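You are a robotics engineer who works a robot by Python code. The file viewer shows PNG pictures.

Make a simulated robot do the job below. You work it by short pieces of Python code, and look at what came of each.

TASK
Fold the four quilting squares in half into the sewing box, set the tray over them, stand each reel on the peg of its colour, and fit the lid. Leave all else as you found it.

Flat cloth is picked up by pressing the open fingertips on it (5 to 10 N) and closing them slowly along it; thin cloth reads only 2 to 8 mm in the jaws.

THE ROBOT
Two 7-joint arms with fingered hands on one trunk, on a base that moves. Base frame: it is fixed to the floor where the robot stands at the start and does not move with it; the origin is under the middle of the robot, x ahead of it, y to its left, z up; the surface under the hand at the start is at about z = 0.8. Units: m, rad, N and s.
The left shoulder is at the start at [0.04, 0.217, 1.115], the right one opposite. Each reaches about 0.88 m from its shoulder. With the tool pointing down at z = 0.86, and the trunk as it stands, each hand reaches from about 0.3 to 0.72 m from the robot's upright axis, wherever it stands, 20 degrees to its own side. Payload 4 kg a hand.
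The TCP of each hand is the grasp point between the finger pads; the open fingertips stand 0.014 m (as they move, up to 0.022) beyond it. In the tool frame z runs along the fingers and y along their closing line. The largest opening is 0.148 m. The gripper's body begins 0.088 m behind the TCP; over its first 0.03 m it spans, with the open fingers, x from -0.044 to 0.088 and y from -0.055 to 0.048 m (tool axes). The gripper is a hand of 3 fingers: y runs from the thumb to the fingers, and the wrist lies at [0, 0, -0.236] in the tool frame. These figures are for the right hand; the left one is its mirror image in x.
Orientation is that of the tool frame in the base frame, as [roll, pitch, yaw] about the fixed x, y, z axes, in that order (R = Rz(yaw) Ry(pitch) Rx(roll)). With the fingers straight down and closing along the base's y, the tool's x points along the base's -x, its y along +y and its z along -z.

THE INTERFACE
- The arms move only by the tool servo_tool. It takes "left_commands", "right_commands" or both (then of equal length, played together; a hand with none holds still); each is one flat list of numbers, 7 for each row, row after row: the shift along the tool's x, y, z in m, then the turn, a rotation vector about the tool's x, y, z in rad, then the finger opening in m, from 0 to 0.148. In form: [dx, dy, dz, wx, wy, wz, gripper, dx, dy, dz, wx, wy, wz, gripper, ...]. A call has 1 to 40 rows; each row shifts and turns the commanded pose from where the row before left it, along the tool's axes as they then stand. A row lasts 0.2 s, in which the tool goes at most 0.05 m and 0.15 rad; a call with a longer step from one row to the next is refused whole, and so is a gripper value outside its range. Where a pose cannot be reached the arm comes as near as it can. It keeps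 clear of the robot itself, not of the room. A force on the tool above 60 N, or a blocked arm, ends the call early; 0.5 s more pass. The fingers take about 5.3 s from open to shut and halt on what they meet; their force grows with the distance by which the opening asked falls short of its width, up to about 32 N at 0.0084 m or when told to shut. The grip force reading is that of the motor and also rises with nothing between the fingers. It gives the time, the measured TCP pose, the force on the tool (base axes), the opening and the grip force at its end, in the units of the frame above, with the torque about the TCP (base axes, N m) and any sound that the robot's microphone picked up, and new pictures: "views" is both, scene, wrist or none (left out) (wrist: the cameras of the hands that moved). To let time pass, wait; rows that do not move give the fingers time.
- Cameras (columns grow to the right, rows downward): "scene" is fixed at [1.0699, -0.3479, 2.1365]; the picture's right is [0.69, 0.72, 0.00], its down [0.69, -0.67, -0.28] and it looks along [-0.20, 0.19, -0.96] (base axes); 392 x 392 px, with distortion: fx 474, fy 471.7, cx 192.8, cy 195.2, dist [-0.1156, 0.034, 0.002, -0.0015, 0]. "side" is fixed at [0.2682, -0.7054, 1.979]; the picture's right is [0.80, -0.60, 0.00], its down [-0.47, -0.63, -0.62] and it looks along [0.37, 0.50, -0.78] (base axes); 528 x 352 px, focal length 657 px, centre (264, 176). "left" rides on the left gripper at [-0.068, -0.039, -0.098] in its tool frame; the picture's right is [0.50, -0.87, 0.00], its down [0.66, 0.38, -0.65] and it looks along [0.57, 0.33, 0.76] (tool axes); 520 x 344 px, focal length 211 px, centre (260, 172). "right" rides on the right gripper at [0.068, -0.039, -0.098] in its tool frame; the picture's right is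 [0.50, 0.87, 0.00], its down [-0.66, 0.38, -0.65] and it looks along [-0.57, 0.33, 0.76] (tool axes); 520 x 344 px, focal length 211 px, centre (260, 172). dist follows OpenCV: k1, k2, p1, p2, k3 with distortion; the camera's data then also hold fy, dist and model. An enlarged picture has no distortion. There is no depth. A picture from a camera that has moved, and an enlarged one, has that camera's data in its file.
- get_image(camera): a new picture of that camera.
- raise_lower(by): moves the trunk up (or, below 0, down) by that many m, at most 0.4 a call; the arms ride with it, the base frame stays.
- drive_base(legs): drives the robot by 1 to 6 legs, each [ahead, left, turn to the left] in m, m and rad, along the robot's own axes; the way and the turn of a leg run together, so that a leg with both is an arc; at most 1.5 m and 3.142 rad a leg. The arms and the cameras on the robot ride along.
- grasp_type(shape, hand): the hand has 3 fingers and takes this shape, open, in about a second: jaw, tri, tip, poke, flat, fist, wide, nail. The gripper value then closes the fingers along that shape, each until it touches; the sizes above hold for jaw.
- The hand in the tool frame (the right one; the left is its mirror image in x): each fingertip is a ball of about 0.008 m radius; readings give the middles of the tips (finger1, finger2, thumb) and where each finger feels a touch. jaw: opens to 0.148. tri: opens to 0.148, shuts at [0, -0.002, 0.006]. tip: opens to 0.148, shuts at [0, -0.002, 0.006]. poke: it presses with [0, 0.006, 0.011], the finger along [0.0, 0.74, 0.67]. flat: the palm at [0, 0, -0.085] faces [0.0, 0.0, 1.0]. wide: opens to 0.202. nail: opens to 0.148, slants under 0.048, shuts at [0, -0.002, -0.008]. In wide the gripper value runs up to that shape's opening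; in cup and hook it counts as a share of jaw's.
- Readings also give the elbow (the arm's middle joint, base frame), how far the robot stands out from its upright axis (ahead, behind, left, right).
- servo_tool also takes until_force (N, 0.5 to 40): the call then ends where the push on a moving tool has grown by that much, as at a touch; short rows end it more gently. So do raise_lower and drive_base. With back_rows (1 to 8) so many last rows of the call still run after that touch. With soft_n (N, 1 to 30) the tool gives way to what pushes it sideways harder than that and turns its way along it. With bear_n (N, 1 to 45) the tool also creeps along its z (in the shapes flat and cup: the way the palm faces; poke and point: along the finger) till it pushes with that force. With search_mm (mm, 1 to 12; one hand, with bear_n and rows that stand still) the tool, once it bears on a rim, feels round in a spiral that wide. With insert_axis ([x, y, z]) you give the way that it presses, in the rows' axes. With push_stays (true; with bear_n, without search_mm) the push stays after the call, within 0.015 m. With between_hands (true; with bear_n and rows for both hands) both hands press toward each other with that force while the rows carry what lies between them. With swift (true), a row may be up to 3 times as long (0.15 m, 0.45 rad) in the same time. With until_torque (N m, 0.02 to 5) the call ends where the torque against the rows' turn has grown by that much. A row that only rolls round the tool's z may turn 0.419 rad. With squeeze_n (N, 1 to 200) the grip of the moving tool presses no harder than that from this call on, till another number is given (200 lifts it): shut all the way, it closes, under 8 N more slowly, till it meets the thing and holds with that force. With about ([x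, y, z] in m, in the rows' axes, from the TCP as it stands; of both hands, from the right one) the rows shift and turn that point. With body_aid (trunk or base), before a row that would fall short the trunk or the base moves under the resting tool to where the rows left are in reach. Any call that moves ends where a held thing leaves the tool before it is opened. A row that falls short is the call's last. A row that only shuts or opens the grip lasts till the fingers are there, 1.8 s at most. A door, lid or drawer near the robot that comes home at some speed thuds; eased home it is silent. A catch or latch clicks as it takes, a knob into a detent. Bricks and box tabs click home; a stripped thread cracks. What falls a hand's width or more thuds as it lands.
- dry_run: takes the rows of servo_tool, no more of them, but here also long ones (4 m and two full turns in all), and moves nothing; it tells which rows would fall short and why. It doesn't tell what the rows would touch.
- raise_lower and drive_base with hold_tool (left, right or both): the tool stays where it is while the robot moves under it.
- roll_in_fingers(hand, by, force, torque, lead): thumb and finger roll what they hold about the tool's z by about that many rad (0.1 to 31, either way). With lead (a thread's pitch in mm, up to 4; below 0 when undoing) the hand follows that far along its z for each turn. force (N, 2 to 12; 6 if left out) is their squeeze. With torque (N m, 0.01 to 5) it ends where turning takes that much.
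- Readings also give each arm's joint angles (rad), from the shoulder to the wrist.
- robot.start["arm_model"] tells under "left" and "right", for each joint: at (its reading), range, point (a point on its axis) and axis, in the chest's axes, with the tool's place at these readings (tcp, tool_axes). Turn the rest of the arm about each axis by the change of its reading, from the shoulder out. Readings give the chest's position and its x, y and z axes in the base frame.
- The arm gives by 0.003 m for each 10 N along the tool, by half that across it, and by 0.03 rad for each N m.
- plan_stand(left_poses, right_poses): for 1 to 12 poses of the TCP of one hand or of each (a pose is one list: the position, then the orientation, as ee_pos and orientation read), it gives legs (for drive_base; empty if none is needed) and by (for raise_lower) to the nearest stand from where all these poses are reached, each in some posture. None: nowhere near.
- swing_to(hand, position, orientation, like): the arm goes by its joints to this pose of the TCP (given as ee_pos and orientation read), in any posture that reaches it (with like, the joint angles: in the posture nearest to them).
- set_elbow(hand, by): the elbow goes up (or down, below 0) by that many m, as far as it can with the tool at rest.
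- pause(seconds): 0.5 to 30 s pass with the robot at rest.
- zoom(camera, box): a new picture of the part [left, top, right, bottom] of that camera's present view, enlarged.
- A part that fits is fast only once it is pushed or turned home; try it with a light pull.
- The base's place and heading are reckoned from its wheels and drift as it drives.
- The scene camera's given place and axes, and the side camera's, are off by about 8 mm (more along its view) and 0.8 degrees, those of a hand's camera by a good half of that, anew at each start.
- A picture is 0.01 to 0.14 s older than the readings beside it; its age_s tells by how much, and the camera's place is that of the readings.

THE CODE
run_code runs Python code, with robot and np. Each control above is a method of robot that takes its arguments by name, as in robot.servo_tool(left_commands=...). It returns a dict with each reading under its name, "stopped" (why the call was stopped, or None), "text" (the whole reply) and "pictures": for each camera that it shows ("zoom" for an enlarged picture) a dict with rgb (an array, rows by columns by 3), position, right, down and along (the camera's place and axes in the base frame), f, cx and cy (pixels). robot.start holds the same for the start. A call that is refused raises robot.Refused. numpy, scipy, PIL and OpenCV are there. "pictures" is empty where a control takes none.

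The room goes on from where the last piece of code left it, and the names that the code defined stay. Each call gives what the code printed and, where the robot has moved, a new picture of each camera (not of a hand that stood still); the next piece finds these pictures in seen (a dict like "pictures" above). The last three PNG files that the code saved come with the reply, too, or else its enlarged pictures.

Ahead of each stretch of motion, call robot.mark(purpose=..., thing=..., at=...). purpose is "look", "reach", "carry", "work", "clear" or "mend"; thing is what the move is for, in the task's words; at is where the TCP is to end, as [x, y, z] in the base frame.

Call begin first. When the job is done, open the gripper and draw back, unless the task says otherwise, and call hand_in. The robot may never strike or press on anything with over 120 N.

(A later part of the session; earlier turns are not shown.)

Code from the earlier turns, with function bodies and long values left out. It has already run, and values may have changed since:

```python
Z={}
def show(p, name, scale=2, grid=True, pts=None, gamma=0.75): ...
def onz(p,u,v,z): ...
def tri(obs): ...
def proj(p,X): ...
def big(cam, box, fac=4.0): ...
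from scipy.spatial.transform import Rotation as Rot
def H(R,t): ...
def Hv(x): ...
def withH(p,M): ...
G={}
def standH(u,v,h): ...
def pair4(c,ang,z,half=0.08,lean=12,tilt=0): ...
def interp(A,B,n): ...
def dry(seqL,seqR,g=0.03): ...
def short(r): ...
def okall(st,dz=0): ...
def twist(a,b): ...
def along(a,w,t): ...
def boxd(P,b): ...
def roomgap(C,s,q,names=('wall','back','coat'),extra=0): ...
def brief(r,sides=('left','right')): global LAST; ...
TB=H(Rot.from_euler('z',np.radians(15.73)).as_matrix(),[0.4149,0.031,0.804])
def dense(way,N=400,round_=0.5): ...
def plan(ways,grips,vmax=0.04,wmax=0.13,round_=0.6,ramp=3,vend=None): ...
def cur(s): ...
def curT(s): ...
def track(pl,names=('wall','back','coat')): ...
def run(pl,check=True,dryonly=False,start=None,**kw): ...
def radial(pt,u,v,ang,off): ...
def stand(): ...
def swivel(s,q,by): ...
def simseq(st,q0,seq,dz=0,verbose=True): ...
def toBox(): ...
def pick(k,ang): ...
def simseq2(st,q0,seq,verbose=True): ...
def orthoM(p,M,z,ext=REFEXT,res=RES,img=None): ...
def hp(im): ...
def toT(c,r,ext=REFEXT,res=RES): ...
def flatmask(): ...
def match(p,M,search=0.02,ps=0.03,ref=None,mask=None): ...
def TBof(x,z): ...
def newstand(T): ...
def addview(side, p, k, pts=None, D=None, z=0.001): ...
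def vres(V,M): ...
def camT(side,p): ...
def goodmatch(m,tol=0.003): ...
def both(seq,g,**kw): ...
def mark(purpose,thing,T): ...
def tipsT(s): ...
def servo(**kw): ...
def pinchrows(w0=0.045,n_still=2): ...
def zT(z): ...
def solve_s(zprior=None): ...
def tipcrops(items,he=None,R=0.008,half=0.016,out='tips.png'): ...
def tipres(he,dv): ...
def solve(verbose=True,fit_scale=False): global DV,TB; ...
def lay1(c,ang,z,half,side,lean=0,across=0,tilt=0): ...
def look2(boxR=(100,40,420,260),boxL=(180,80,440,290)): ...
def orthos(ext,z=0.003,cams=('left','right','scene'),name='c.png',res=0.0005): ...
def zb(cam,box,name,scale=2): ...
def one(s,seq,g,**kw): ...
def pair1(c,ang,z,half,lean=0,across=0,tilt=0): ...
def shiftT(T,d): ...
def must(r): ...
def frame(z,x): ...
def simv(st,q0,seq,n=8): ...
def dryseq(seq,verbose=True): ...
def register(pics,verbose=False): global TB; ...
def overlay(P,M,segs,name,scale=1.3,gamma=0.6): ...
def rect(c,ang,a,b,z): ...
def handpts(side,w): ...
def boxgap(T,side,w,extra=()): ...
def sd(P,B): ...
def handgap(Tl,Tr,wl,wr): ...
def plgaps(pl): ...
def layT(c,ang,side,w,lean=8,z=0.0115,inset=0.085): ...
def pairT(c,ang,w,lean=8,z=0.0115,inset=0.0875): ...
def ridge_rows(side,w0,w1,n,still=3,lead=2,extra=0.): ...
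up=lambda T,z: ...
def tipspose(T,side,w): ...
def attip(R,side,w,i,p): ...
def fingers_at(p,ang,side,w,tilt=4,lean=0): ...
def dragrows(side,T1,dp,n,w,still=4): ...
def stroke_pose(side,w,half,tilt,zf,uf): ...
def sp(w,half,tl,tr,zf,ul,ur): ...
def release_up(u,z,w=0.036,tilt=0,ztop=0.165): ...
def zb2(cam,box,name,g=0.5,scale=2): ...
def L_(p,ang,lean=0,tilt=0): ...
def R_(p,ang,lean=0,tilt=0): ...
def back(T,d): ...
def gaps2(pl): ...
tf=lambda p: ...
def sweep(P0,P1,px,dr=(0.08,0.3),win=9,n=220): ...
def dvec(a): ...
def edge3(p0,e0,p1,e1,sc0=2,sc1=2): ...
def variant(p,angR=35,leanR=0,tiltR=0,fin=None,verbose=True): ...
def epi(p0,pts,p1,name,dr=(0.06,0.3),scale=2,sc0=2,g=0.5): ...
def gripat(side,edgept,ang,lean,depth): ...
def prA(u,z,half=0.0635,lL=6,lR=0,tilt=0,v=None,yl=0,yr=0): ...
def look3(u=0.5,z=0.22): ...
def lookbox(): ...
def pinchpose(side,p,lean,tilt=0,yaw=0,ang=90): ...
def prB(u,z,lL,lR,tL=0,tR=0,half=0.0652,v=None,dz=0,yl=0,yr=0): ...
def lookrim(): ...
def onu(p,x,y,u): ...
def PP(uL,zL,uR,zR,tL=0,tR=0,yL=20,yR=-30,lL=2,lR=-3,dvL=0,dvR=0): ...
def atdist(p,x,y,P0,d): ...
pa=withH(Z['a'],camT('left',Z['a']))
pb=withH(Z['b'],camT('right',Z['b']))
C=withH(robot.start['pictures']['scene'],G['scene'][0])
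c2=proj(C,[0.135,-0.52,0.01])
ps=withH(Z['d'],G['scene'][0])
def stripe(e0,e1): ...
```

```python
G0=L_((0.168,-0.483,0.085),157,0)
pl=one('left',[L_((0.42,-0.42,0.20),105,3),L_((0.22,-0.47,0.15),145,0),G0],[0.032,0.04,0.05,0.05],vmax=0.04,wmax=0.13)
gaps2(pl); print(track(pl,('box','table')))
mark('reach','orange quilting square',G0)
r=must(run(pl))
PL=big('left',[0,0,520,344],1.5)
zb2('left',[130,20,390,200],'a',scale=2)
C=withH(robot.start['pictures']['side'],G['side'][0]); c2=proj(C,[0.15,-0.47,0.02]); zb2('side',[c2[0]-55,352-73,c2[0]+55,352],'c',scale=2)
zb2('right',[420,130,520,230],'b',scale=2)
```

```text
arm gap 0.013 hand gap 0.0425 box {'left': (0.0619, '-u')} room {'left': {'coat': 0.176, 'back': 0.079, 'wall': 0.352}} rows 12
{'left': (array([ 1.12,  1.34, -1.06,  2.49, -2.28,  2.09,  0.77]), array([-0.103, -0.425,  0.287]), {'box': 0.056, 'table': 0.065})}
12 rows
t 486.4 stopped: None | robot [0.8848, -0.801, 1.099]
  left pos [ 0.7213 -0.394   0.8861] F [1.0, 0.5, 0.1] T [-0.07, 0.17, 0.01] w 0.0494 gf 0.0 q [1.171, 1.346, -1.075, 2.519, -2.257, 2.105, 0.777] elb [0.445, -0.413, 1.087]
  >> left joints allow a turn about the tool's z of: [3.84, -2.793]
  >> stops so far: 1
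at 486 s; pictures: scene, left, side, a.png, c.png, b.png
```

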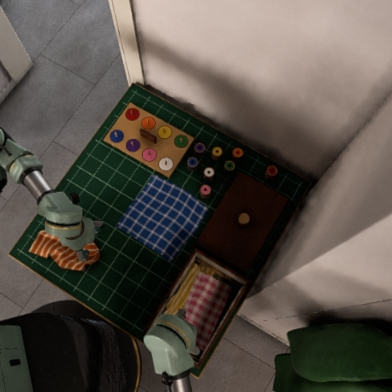

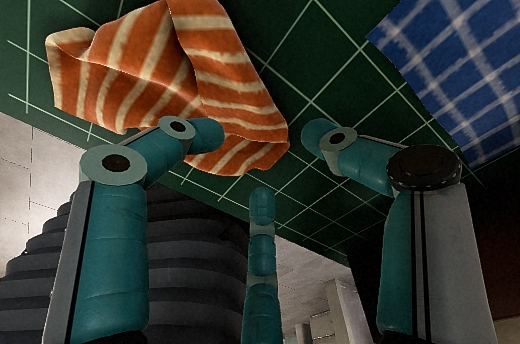

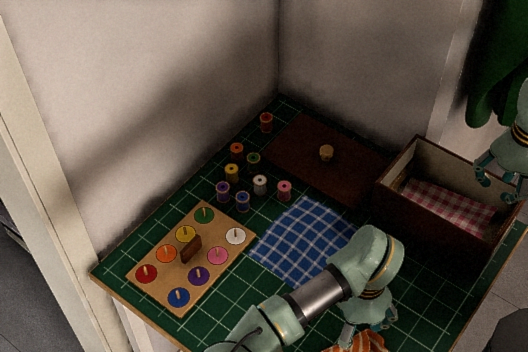

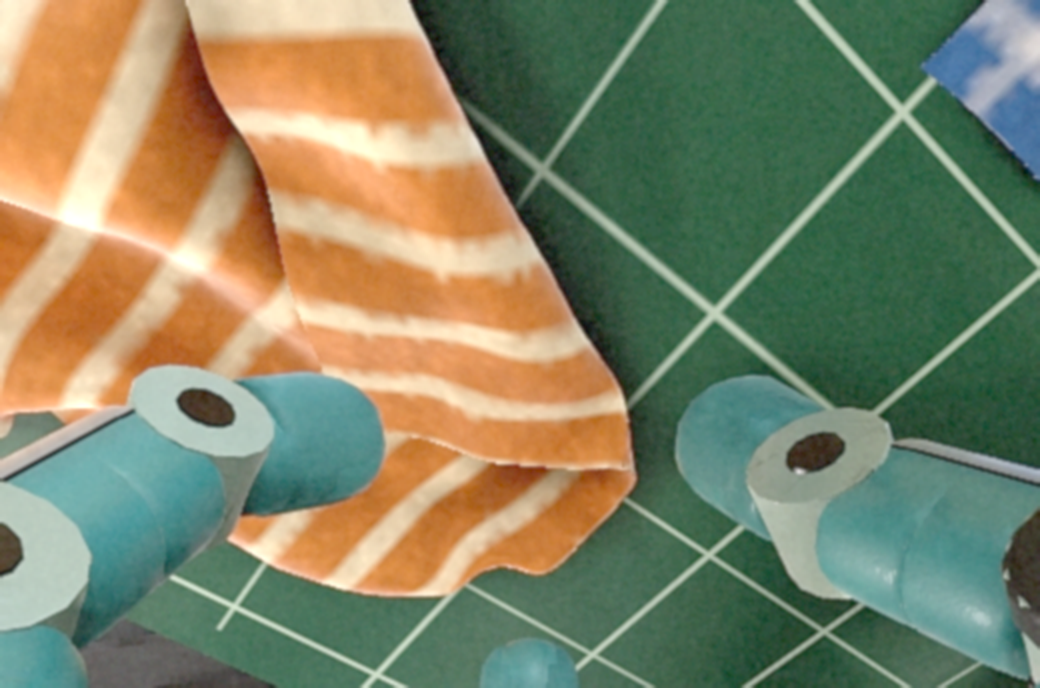

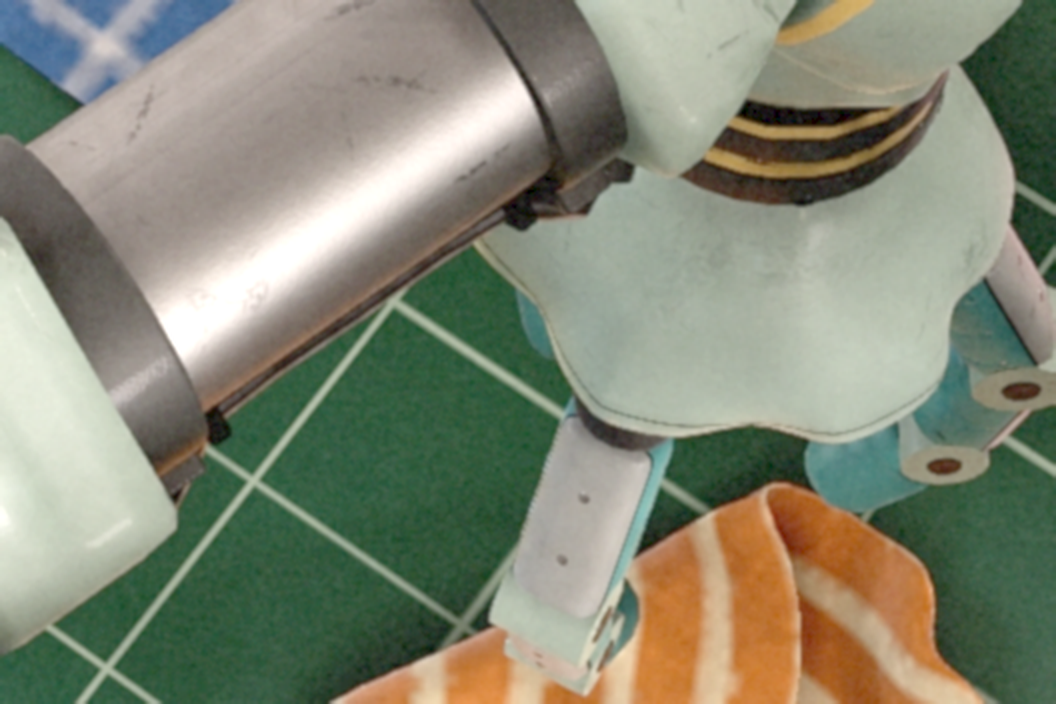

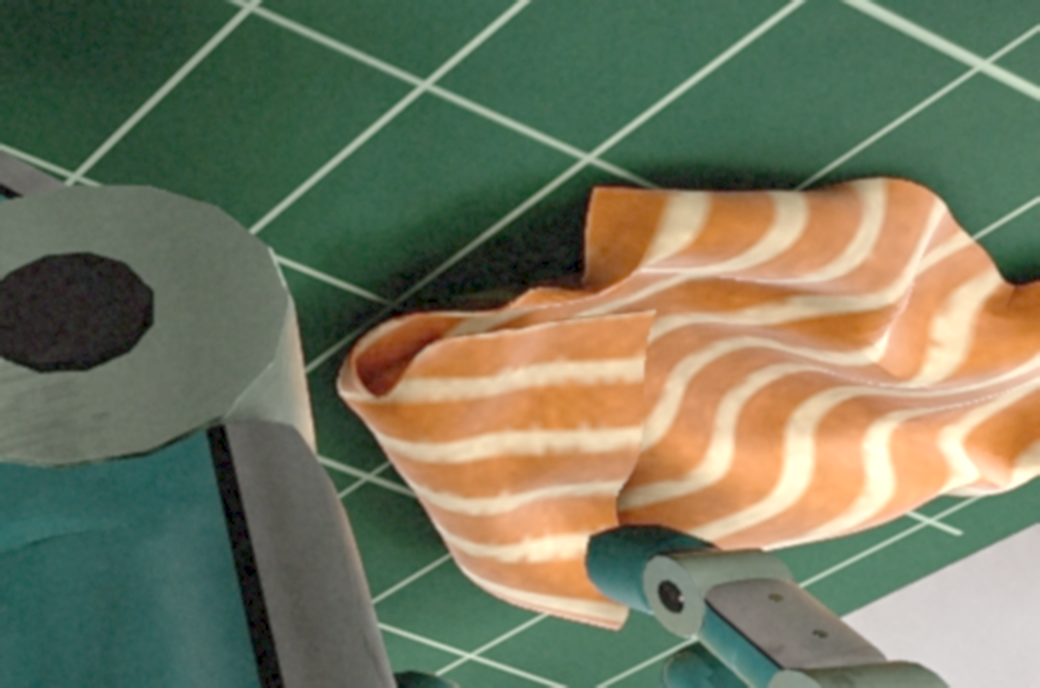

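```python
pa=withH(Z['a'],camT('left',Z['a'])); pb=withH(Z['b'],camT('right',Z['b']))
PLb=big('left',[20,0,320,200],3.2); show(PLb,'d',1,gamma=0.6)
print('roll end top',tri([(pa,628/2,467/2),(pb,385/2,400/2)]))
# stripes across the roll: height profile
for ea,eb in (([(330,378),(420,385),(480,408),(560,413),(620,402)],[(640,367),(560,377),(470,382),(400,392),(350,398)]),([(305,312),(400,327),(480,347),(540,350),(580,338)],[(640,438),(560,440),(470,447),(420,452),(385,448)]),([(275,208),(360,235),(440,260),(500,258),(535,248)],[(615,488),(560,497),(500,505),(450,508),(425,503)])):
    _=edge3(pa,ea,pb,eb); print()
```

```text
roll end top (array([ 0.1995, -0.4909,  0.0197]), [0.0017, 0.0017])
[330. 378.] [637. 367.] [ 0.1354 -0.5191  0.0059] 0.0
[420. 385.] [545. 378.] [ 0.153  -0.5075  0.0067] 0.0
[480. 408.] [492. 381.] [ 0.167  -0.5026  0.0092] 0.0001
[560. 413.] [412. 390.] [ 0.1825 -0.4921  0.0098] 0.0
[620. 402.] [350. 398.] [ 0.1922 -0.4823  0.0084] 0.0005

[305. 312.] [633. 438.] [ 0.1234 -0.5044  0.0136] 0.0001
[400. 327.] [549. 441.] [ 0.1411 -0.495   0.0137] 0.0001
[480. 347.] [485. 446.] [ 0.1567 -0.4878  0.0158] 0.0002
[540. 350.] [428. 451.] [ 0.1674 -0.4805  0.0158] 0.0001
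[580. 338.] [385. 448.] [ 0.1735 -0.4745  0.0124] 0.0003

[275. 208.] [615. 488.] [ 0.1092 -0.4891  0.0137] 0.0001
[360. 235.] [558. 497.] [ 0.1248 -0.4823  0.0174] 0.0
[440. 260.] [500. 505.] [ 0.1394 -0.4757  0.0204] 0.0001
[500. 258.] [449. 508.] [ 0.1486 -0.4688  0.0196] 0.0
[535. 248.] [425. 503.] [ 0.1528 -0.4649  0.0171] 0.0012
at 486 s; pictures: d.png
```

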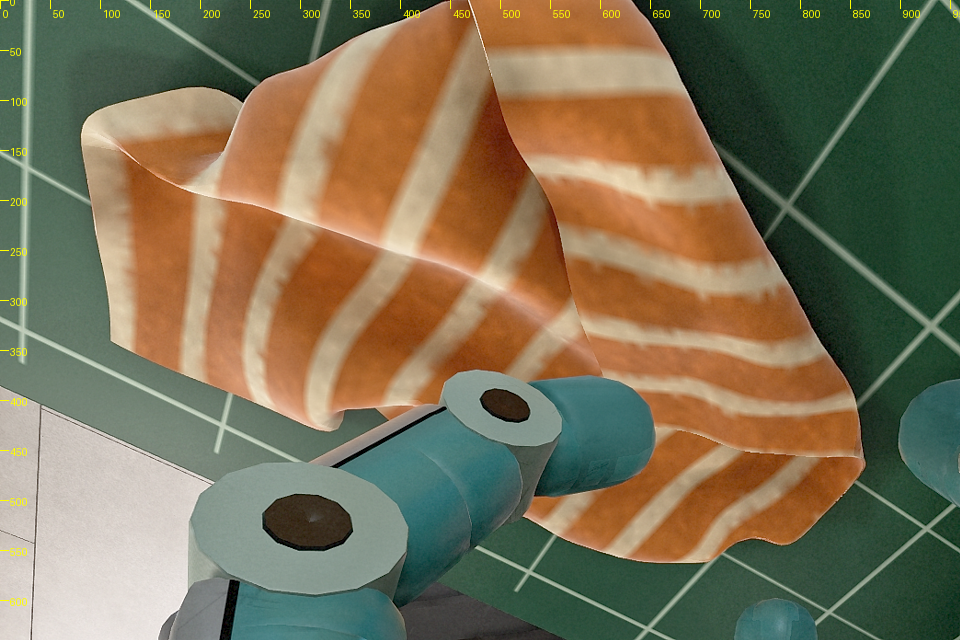

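```python
crest=np.array([0.157,-0.476,0]); nO=dvec(67)
G1=L_(crest+0.007*nO+[0,0,0.0172],-23,0,0)
Rt=Rot.from_rotvec(np.radians(2.5)*dvec(157)).as_matrix()
for sg in (1,-1):
    Rr=Rot.from_rotvec(sg*np.radians(2.5)*dvec(157)).as_matrix(); t=tipspose(H(Rr@G1[:3,:3],G1[:3,3]),'left',0.046)
    if t[2,2]>t[0,2]: G1b=H(Rr@G1[:3,:3],G1[:3,3]); print(np.round(t,4))
G1=G1b
T0=curT('left')
seq=[L_((0.166,-0.479,0.08),97),L_((0.163,-0.474,0.065),37),up(G1,0.025),G1]
pl=one('left',seq,[0.05,0.05,0.048,0.046,0.046],vmax=[0.02,0.02,0.02,0.015,0.008],wmax=0.145,ramp=2)
print(track(pl,('box','table')))
r=must(run(pl))
print(np.round(tipsT('left'),4))
zb2('left',[130,60,390,232],'a',scale=2); zb2('right',[420,130,520,230],'b',scale=1.6)
```

```text
[[ 0.1904 -0.466   0.0105]
 [ 0.141  -0.4451  0.0105]
 [ 0.1475 -0.4983  0.0126]]
{'left': (array([ 1.26,  1.37, -1.49,  2.41, -2.29,  1.78, -2.31]), array([-0.112, -0.429,  0.287]), {'box': 0.182, 'table': -0.003})}
25 rows
t 491.9 stopped: None | robot [0.8848, -0.801, 1.099]
  left pos [ 0.7101 -0.3832  0.8174] F [0.6, -0.2, 0.8] T [0.03, 0.09, 0.01] w 0.0458 gf 0.1 q [1.199, 1.381, -1.408, 2.424, -2.299, 1.808, -2.314] elb [0.437, -0.422, 1.084]
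  >> left joints allow a turn about the tool's z of: [0.698, -5.411]
  >> stops so far: 1
[[ 0.1902 -0.4654  0.0109]
 [ 0.1418 -0.4445  0.0105]
 [ 0.1467 -0.4975  0.0125]]
at 492 s; pictures: scene, left, side, a.png, b.png
```

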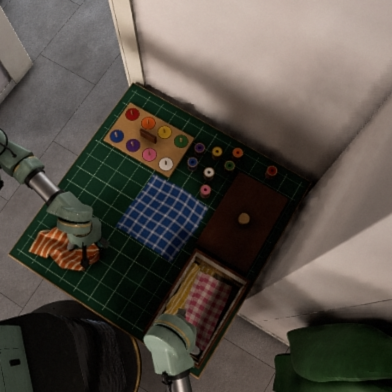

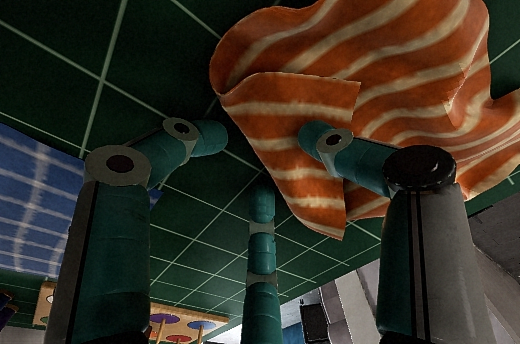

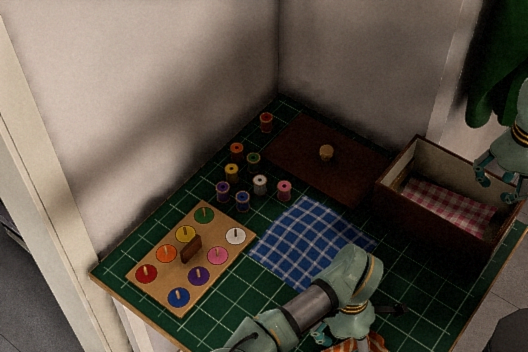

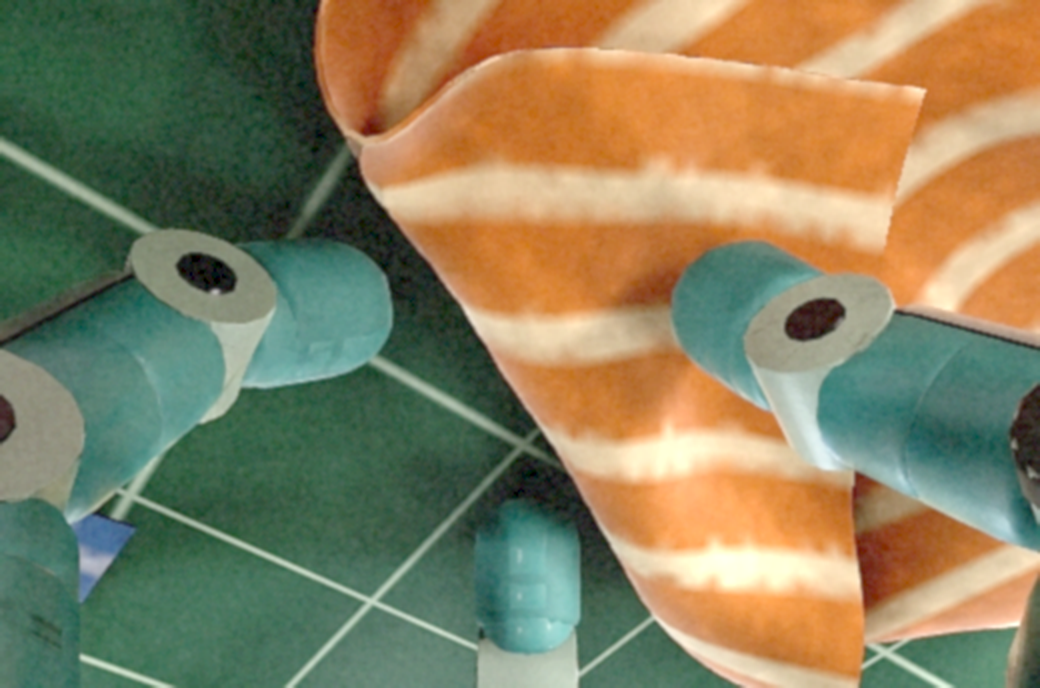

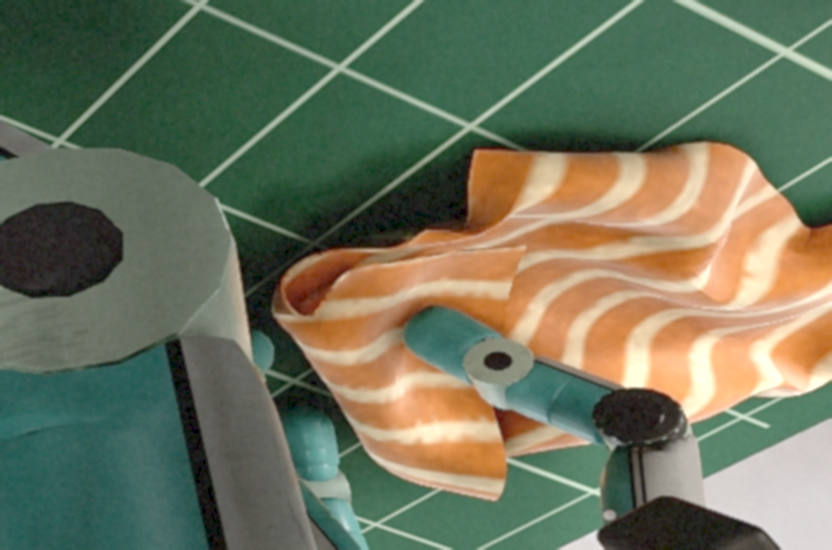

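```python
ws=[0.0404,0.0348,0.0292,0.0236,0.018,0.0124,0.0068,0.0,0.0]
Ps=[H(G1[:3,:3],G1[:3,3]-nO*0.012*min(k+1,7)/7) for k in range(len(ws))]
mark('reach','orange quilting square',Ps[-1])
r=run({'left':([TB@x for x in Ps],ws)},squeeze_n=10)
if r['stopped']: r=servo(left_commands=[0,0,0,0,0,0,0.0])
zb2('left',[150,70,370,215],'a',scale=1.6); zb2('right',[420,130,520,230],'b',scale=1.6)
```

```text
9 rows
t 494.1 stopped: None | robot [0.8848, -0.801, 1.099]
  left pos [ 0.709  -0.396   0.8168] F [0.4, 0.5, 0.7] T [-0.07, 0.11, 0.02] w 0.0119 gf 9.8 q [1.185, 1.391, -1.41, 2.47, -2.311, 1.805, -2.276] elb [0.434, -0.424, 1.084]
  >> left joints allow a turn about the tool's z of: [0.698, -5.411]
  >> stops so far: 1
at 494 s; pictures: scene, left, side, a.png, b.png
```

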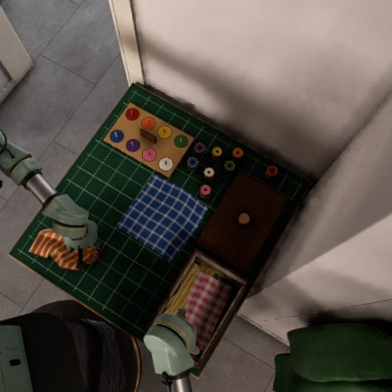

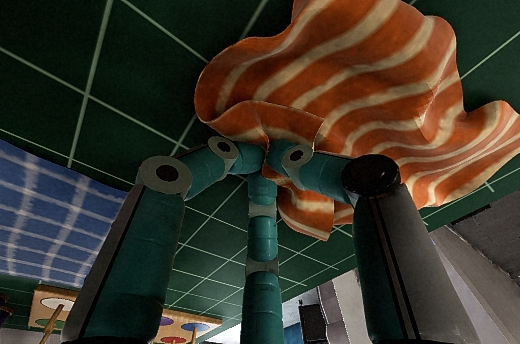

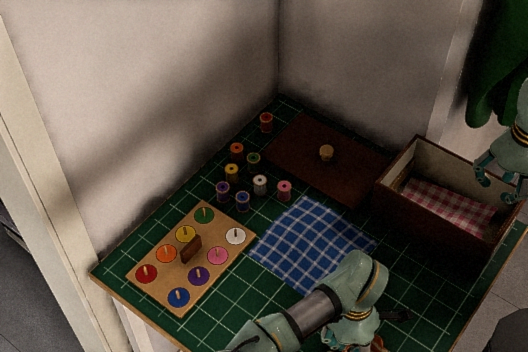

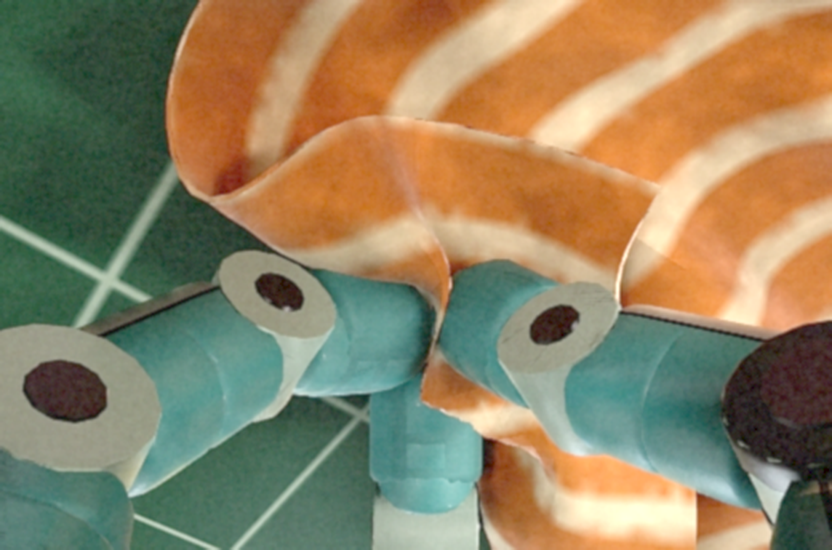

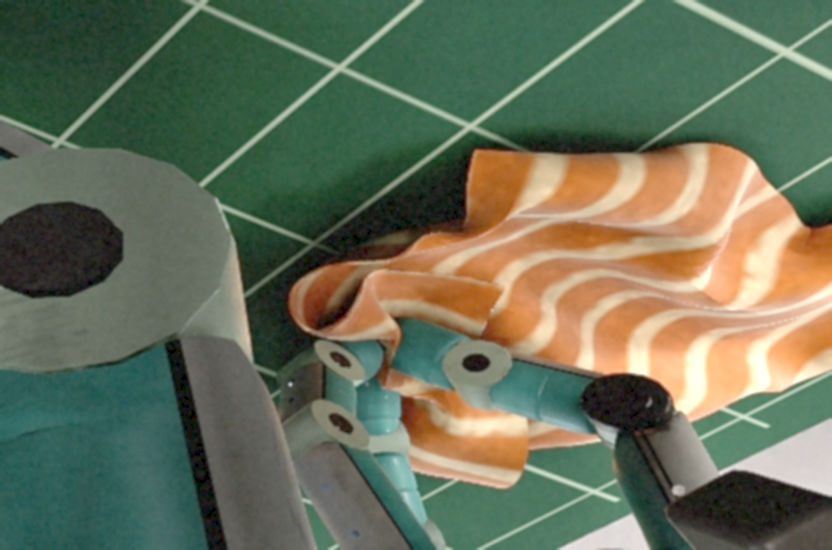

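```python
TL=curT('left'); TR=curT('right')
RP=back(R_((0.375,-0.495,0.225),122,68),0.11)
seqL=[up(TL,0.05),L_((0.17,-0.495,0.2),-23),L_((0.25,-0.48,0.31),-20),L_((0.345,-0.455,0.36),-15)]
seqR=[H(TR[:3,:3],TR[:3,3]+[0,-0.003,0.015]),R_((0.50,-0.575,0.235),102,25),R_((0.46,-0.585,0.255),114,50),RP]
pl=plan({'left':[cur('left')]+[TB@x for x in seqL],'right':[cur('right')]+[TB@x for x in seqR]},{'left':0.0,'right':0.036},vmax=[0.012,0.025,0.03,0.028,0.02],wmax=0.12)
gaps2(pl); print(track(pl,('box','table')))
mark('carry','orange quilting square',seqL[-1])
r=must(run(pl))
r=robot.pause(seconds=2); LAST=r
def lookhang(c=(0.35,-0.46,0.24),cam='right'):
    P=big(cam,[60,0,460,280],2.6); show(P,'a',1,gamma=0.55); Z['a']=P
    C=withH(robot.start['pictures']['side'],G['side'][0]); c2=proj(C,c); zb2('side',[c2[0]-80,c2[1]-53,c2[0]+80,c2[1]+53],'c',scale=2)
    zb2('left' if cam=='right' else 'right',[110,0,410,200],'b',scale=2)
lookhang()
```

```text
arm gap 0.138 hand gap 0.1254 box {'left': (0.2123, '-u'), 'right': (0.0623, '-v')} room {'left': {'coat': 0.328, 'back': 0.245, 'wall': 0.372}, 'right': {'coat': 0.111, 'back': 0.161, 'wall': 0.53}} rows 19
{'left': (array([ 2.09,  0.69, -1.41,  1.68, -2.19,  2.65, -2.64]), array([ 0.101, -0.407,  0.469]), {'box': 0.214, 'table': 0.001}), 'right': (array([ 0.87,  0.16, -0.45,  2.37,  1.77, -1.9 , -0.76]), array([ 0.632, -0.851,  0.103]), {'box': 0.056, 'table': 0.175})}
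19 rows
t 498.5 stopped: None | robot [0.8848, -0.801, 1.099]
  left pos [ 0.8851 -0.3192  1.1606] F [0.0, 0.3, -0.6] T [-0.05, 0.01, 0.01] w 0.0119 gf 9.3 q [2.197, 0.705, -1.55, 1.689, -1.997, 2.475, -2.538] elb [0.628, -0.354, 1.29]
  right pos [ 1.0013 -0.4188  1.0679] F [-2.7, 1.5, 1.2] T [-0.25, -0.29, -0.05] w 0.0367 gf 0.1 q [0.887, 0.171, -0.45, 2.386, 1.777, -1.895, -0.73] elb [1.274, -0.62, 0.907]
  >> left joints allow a turn about the tool's z of: [0.524, -5.76]
  >> right joints allow a turn about the tool's z of: [3.665, -2.618]
  >> stops so far: 1
at 501 s; pictures: scene, right, left, side, a.png, c.png, b.png
```

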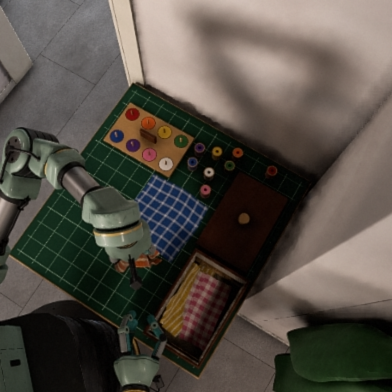

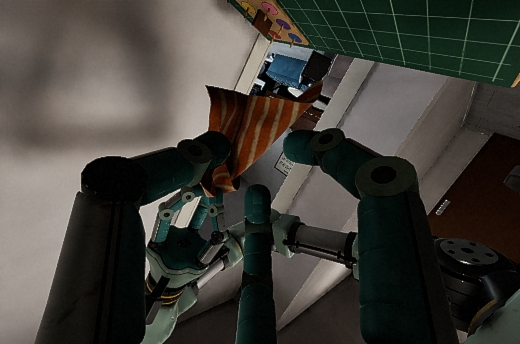

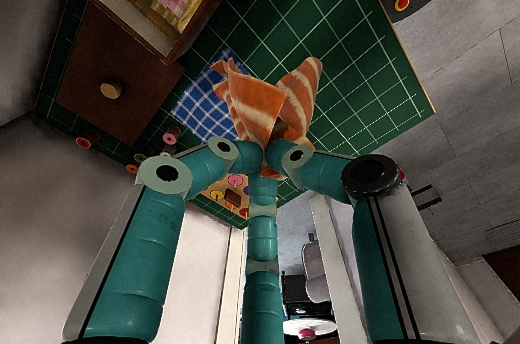

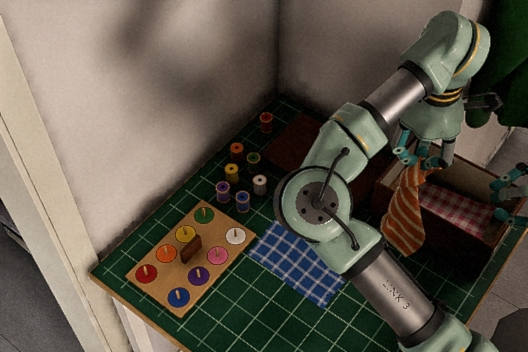

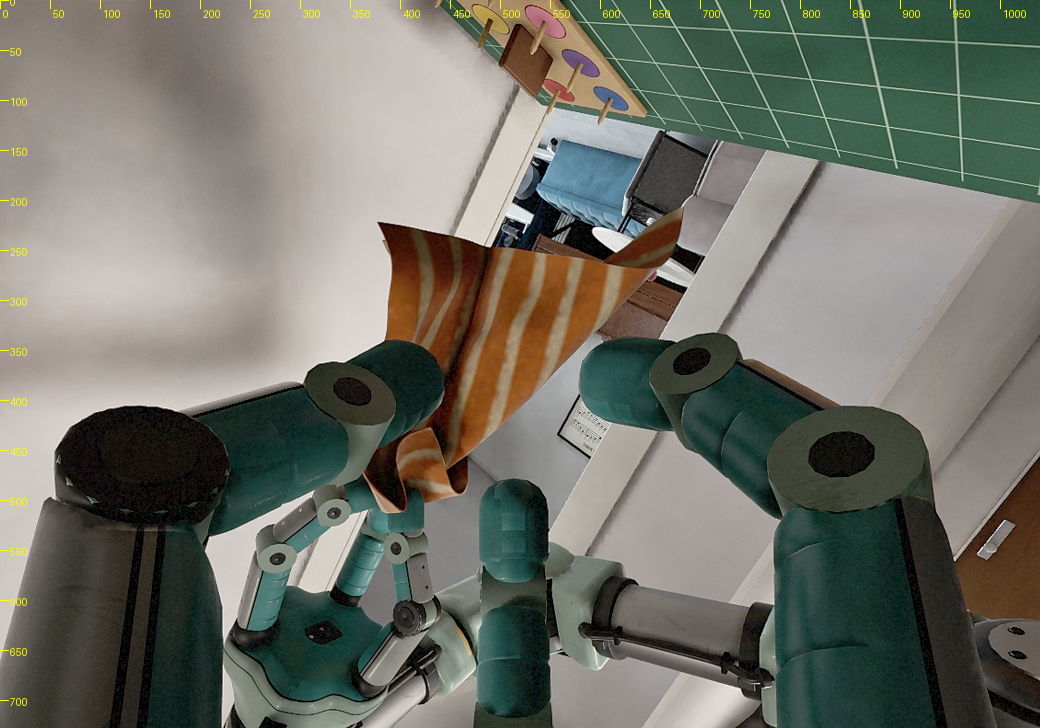

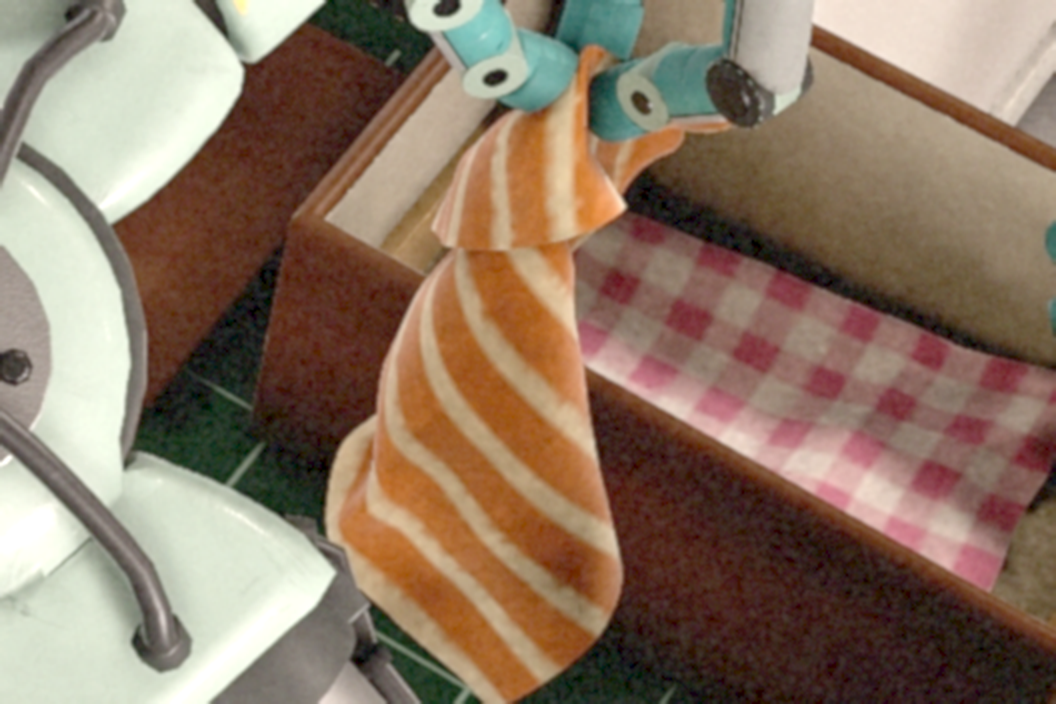

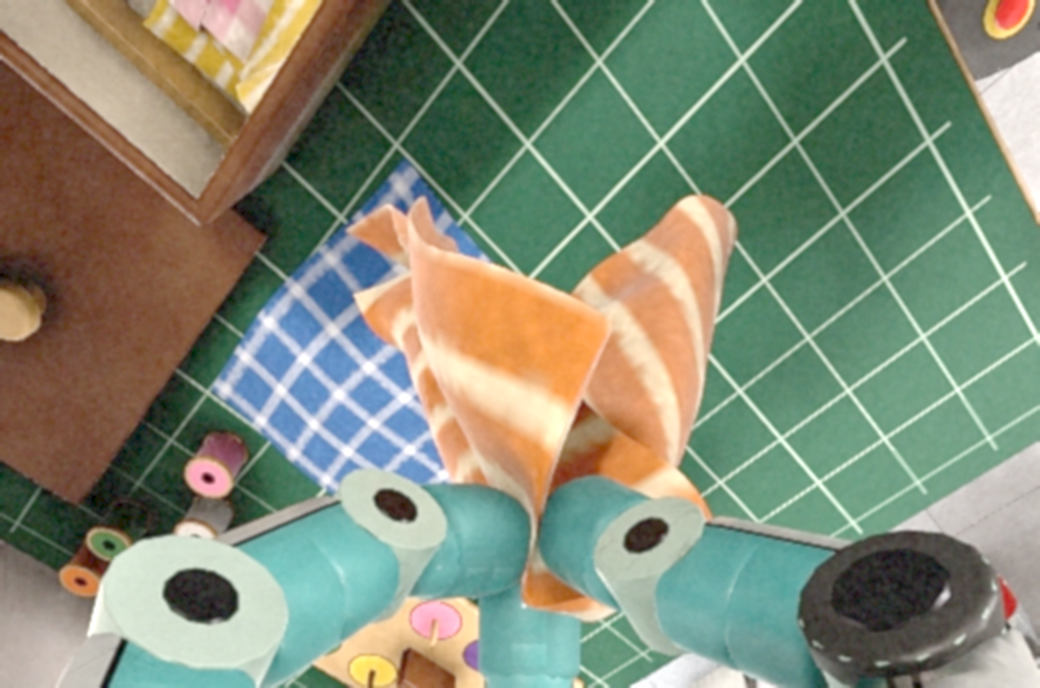

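```python
pa=withH(Z['a'],camT('right',Z['a'])); pb=withH(Z['b'],camT('left',Z['b'])); pc=withH(Z['c'],G['side'][0])
print('pinch',np.round(tipsT('left').mean(0),4))
print('K2',tri([(pa,378,223),(pb,349/2,229/2)]),tri([(pa,378,223),(pb,356/2,297/2)]))
print('K4',tri([(pa,385,240),(pb,356/2,297/2)]))
print('K3',tri([(pa,683,208),(pc,510/2,704/2)]))
zb2('right',[190,70,270,180],'d',scale=2); zb2('left',[195,45,255,100],'e',scale=2)
C=withH(robot.start['pictures']['scene'],G['scene'][0]); c2=proj(C,[0.36,-0.46,0.22]); zb2('scene',[c2[0]-35,c2[1]-35,c2[0]+35,c2[1]+35],'f',scale=2.2)
```

```text
pinch [ 0.3454 -0.4554  0.3569]
K2 (array([ 0.398 , -0.4358,  0.2392]), [0.0006, 0.0006]) (array([ 0.3875, -0.4213,  0.2392]), [0.0027, 0.0027])
K4 (array([ 0.3858, -0.4247,  0.2446]), [0.0003, 0.0003])
K3 (array([ 0.2978, -0.4978,  0.1692]), [0.0011, 0.0011])
at 501 s; pictures: d.png, e.png, f.png
```

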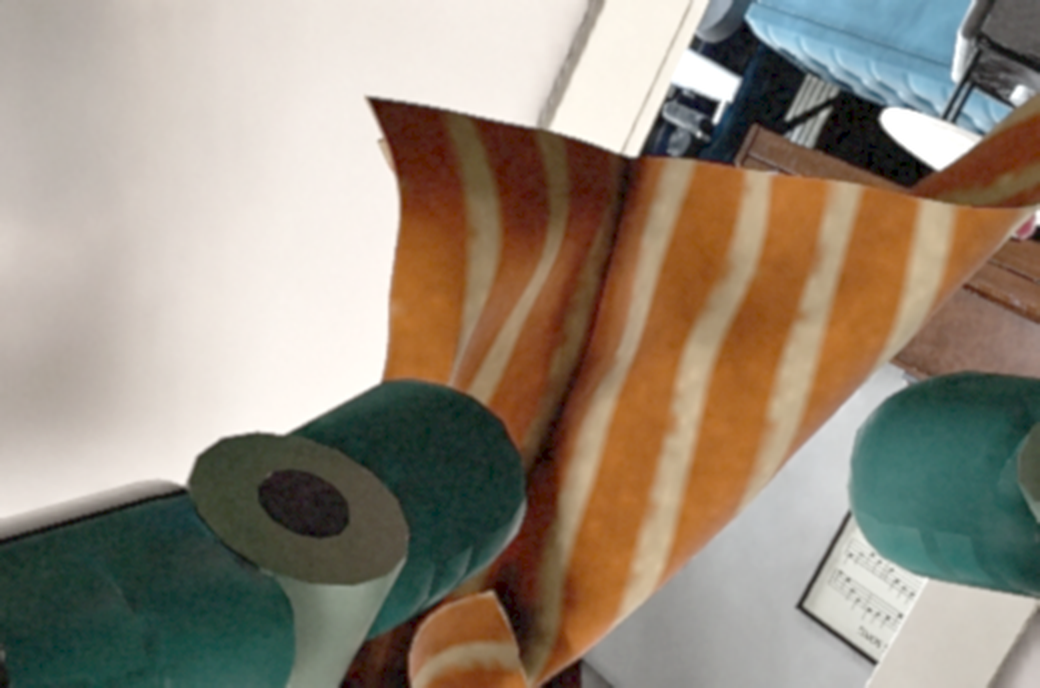

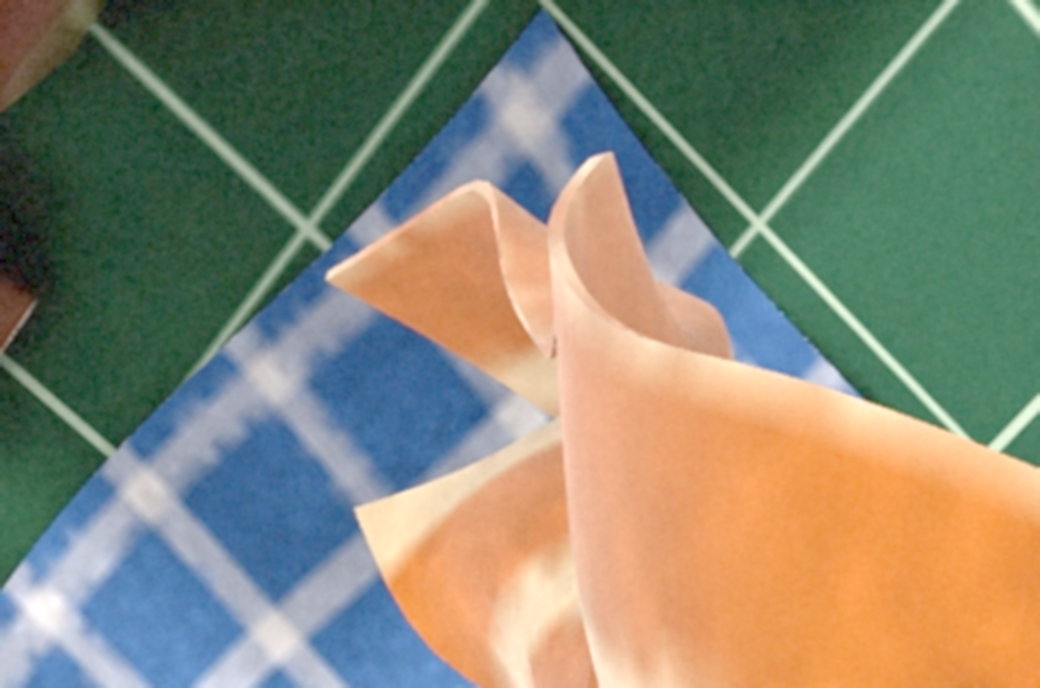

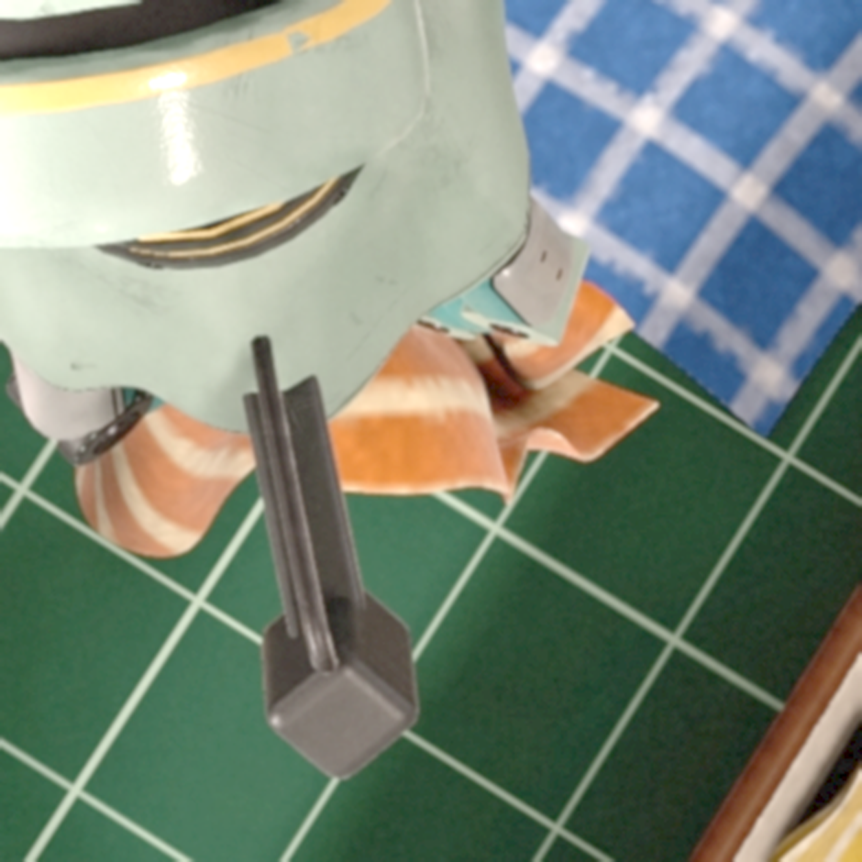

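```python
zb2('right',[270,65,340,130],'d',scale=2); pd=withH(Z['d'],camT('right',Z['d']))
C=withH(robot.start['pictures']['side'],G['side'][0]); c2=proj(C,[0.3,-0.485,0.19]); zb2('side',[c2[0]-45,c2[1]-32,c2[0]+45,c2[1]+28],'c',scale=2); pc=withH(Z['c'],G['side'][0])
```

```text
at 501 s; pictures: d.png, c.png
```

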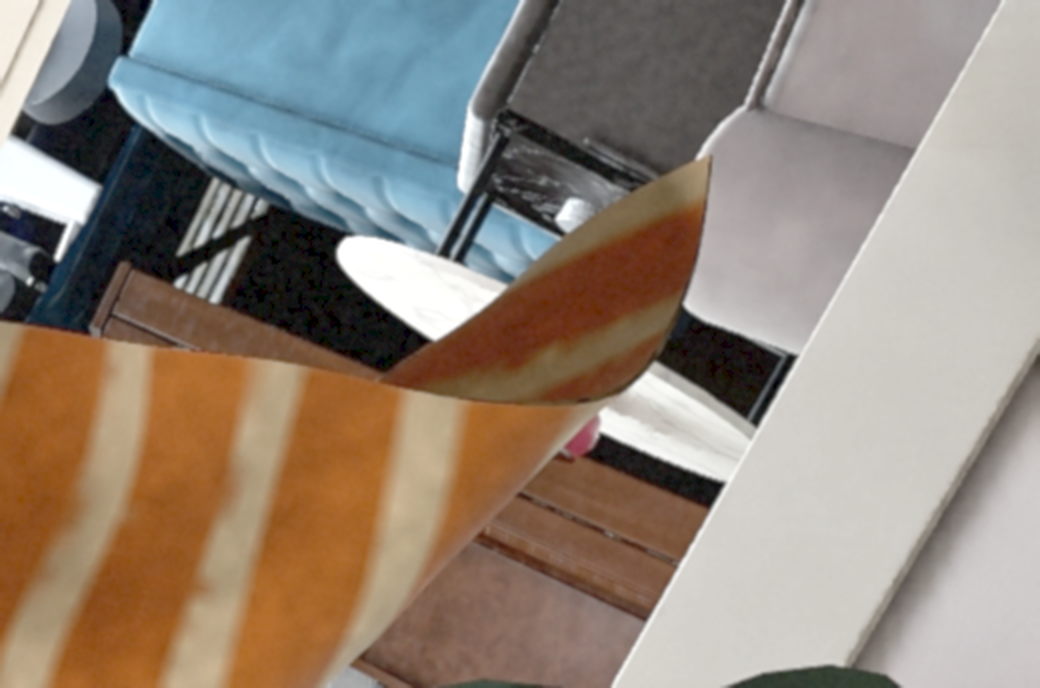

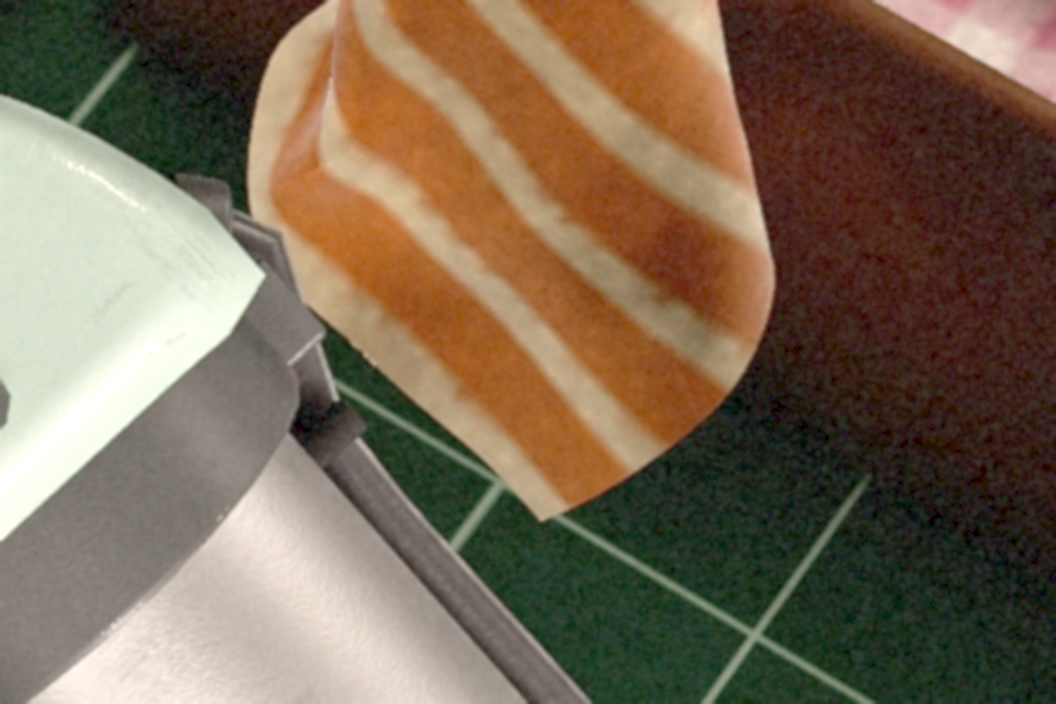

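```python
K3,e=tri([(pd,711/2,155/2),(pc,542/2,521/2)]); print('K3',K3,e)
En=edge3(pd,[(706,205),(697,255),(683,300),(660,352),(615,394)],pc,[(542,521),(570,508),(630,474),(675,443),(728,396),(755,352),(775,285)])
Ef=edge3(pd,[(650,185),(580,228),(500,295),(440,340),(385,377)],pc,[(542,521),(480,463),(420,408),(360,355),(300,300),(255,215)])
dn=En[2]-K3; dn/=np.linalg.norm(dn); df=Ef[1]-K3; df/=np.linalg.norm(df); nrm=np.cross(dn,df); print(dn,df,np.degrees(np.arccos(dn@df)),nrm/np.linalg.norm(nrm))
```

```text
K3 [ 0.2938 -0.4949  0.1676] [0.0007, 0.0007]
[706. 205.] [618. 481.] [ 0.3016 -0.5023  0.1752] 0.0
[697. 255.] [634. 471.] [ 0.3013 -0.5043  0.1803] 0.0
[683. 300.] [658. 455.] [ 0.3027 -0.5066  0.1855] 0.0
[660. 352.] [693. 427.] [ 0.3058 -0.5094  0.192 ] 0.0
[615. 394.] [739. 378.] [ 0.313  -0.5118  0.199 ] 0.0
[650. 185.] [498. 480.] [ 0.2925 -0.4875  0.1725] 0.0
[580. 228.] [455. 440.] [ 0.2905 -0.48    0.1789] 0.0
[500. 295.] [402. 393.] [ 0.287  -0.4713  0.1885] 0.0
[440. 340.] [360. 355.] [ 0.2844 -0.4642  0.1956] 0.0001
[385. 377.] [318. 316.] [ 0.2823 -0.4571  0.2021] 0.0
[ 0.3838 -0.5041  0.7737] [-0.1717  0.7836  0.597 ] 89.94070424060537 [-0.9072 -0.362   0.2142]
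at 501 s; pictures: none, as the robot has not moved
```

```python
TL=curT('left'); gp=K3+0.015*dn+0.014*df; print(gp)
def corner_grab(shift,lean,ang=113,tilt=0):
    p=gp+np.array(shift); T=R_(p,ang,lean,tilt); Q=H(T[:3,:3],p-0.006*T[:3,2]+0.002*T[:3,1]); return H(TL[:3,:3],TL[:3,3]+shift),Q
for shift in ((0,0,0),(0.03,0,0.02),(0.06,0,0.03),(0.07,-0.01,0.035)):
    for lean in (88,):
        A,Q=corner_grab(shift,lean)
        pl=plan({'left':[cur('left'),TB@A,TB@A],'right':[cur('right'),TB@back(Q,0.05),TB@Q]},{'left':0.0,'right':0.03},vmax=0.025,wmax=0.12)
        t=run(pl,dryonly=True); print(shift,lean,track(pl,('box','table'))['right']); gaps2(pl)
```

```text
[ 0.2972 -0.4915  0.1876]
DRY 10 rows: every row is in reach
(0, 0, 0) 88 (array([ 0.14, -0.34, -0.66,  2.25,  0.86, -1.37, -1.59]), array([ 0.344, -0.889, -0.017]), {'box': 0.02, 'table': 0.101})
arm gap 0.132 hand gap 0.1218 box {'left': (0.2428, '-u'), 'right': (0.0171, '-v')} room {'left': {'coat': 0.327, 'back': 0.248, 'wall': 0.397}, 'right': {'coat': 0.181, 'back': 0.282, 'wall': 0.518}} rows 10
DRY 9 rows: every row is in reach
(0.03, 0, 0.02) 88 (array([ 0.23, -0.33, -0.57,  2.27,  0.96, -1.47, -1.52]), array([ 0.369, -0.87 , -0.011]), {'box': 0.013, 'table': 0.121})
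arm gap 0.132 hand gap 0.1222 box {'left': (0.2239, 'back'), 'right': (0.0096, '-v')} room {'left': {'coat': 0.297, 'back': 0.218, 'wall': 0.398}, 'right': {'coat': 0.181, 'back': 0.281, 'wall': 0.518}} rows 9
DRY 8 rows: every row is in reach
(0.06, 0, 0.03) 88 (array([ 0.29, -0.31, -0.48,  2.27,  1.06, -1.53, -1.49]), array([ 0.391, -0.858, -0.006]), {'box': 0.013, 'table': 0.131})
arm gap 0.132 hand gap 0.1221 box {'left': (0.1957, 'back'), 'right': (0.0149, '-u')} room {'left': {'coat': 0.267, 'back': 0.19, 'wall': 0.399}, 'right': {'coat': 0.18, 'back': 0.27, 'wall': 0.518}} rows 8
DRY 7 rows: every row is in reach
(0.07, -0.01, 0.035) 88 (array([ 0.31, -0.29, -0.46,  2.3 ,  1.1 , -1.57, -1.45]), array([ 0.401, -0.859, -0.007]), {'box': 0.017, 'table': 0.136})
arm gap 0.132 hand gap 0.1218 box {'left': (0.1902, 'back'), 'right': (0.0199, '-u')} room {'left': {'coat': 0.257, 'back': 0.187, 'wall': 0.399}, 'right': {'coat': 0.18, 'back': 0.271, 'wall': 0.528}} rows 7
at 501 s; pictures: scene, side
```

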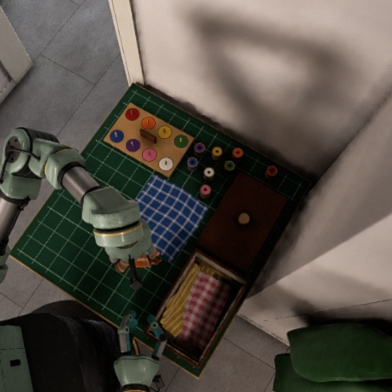

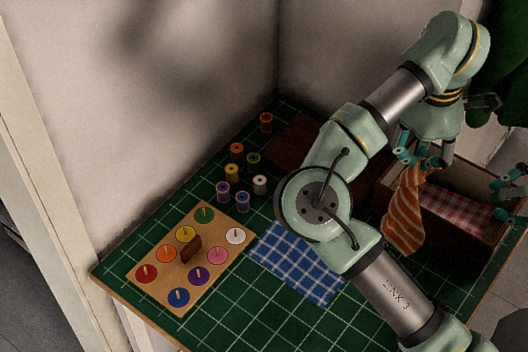

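```python
lookhang((0.35,-0.46,0.24),'right')
```

```text
at 501 s; pictures: a.png, c.png, b.png
```

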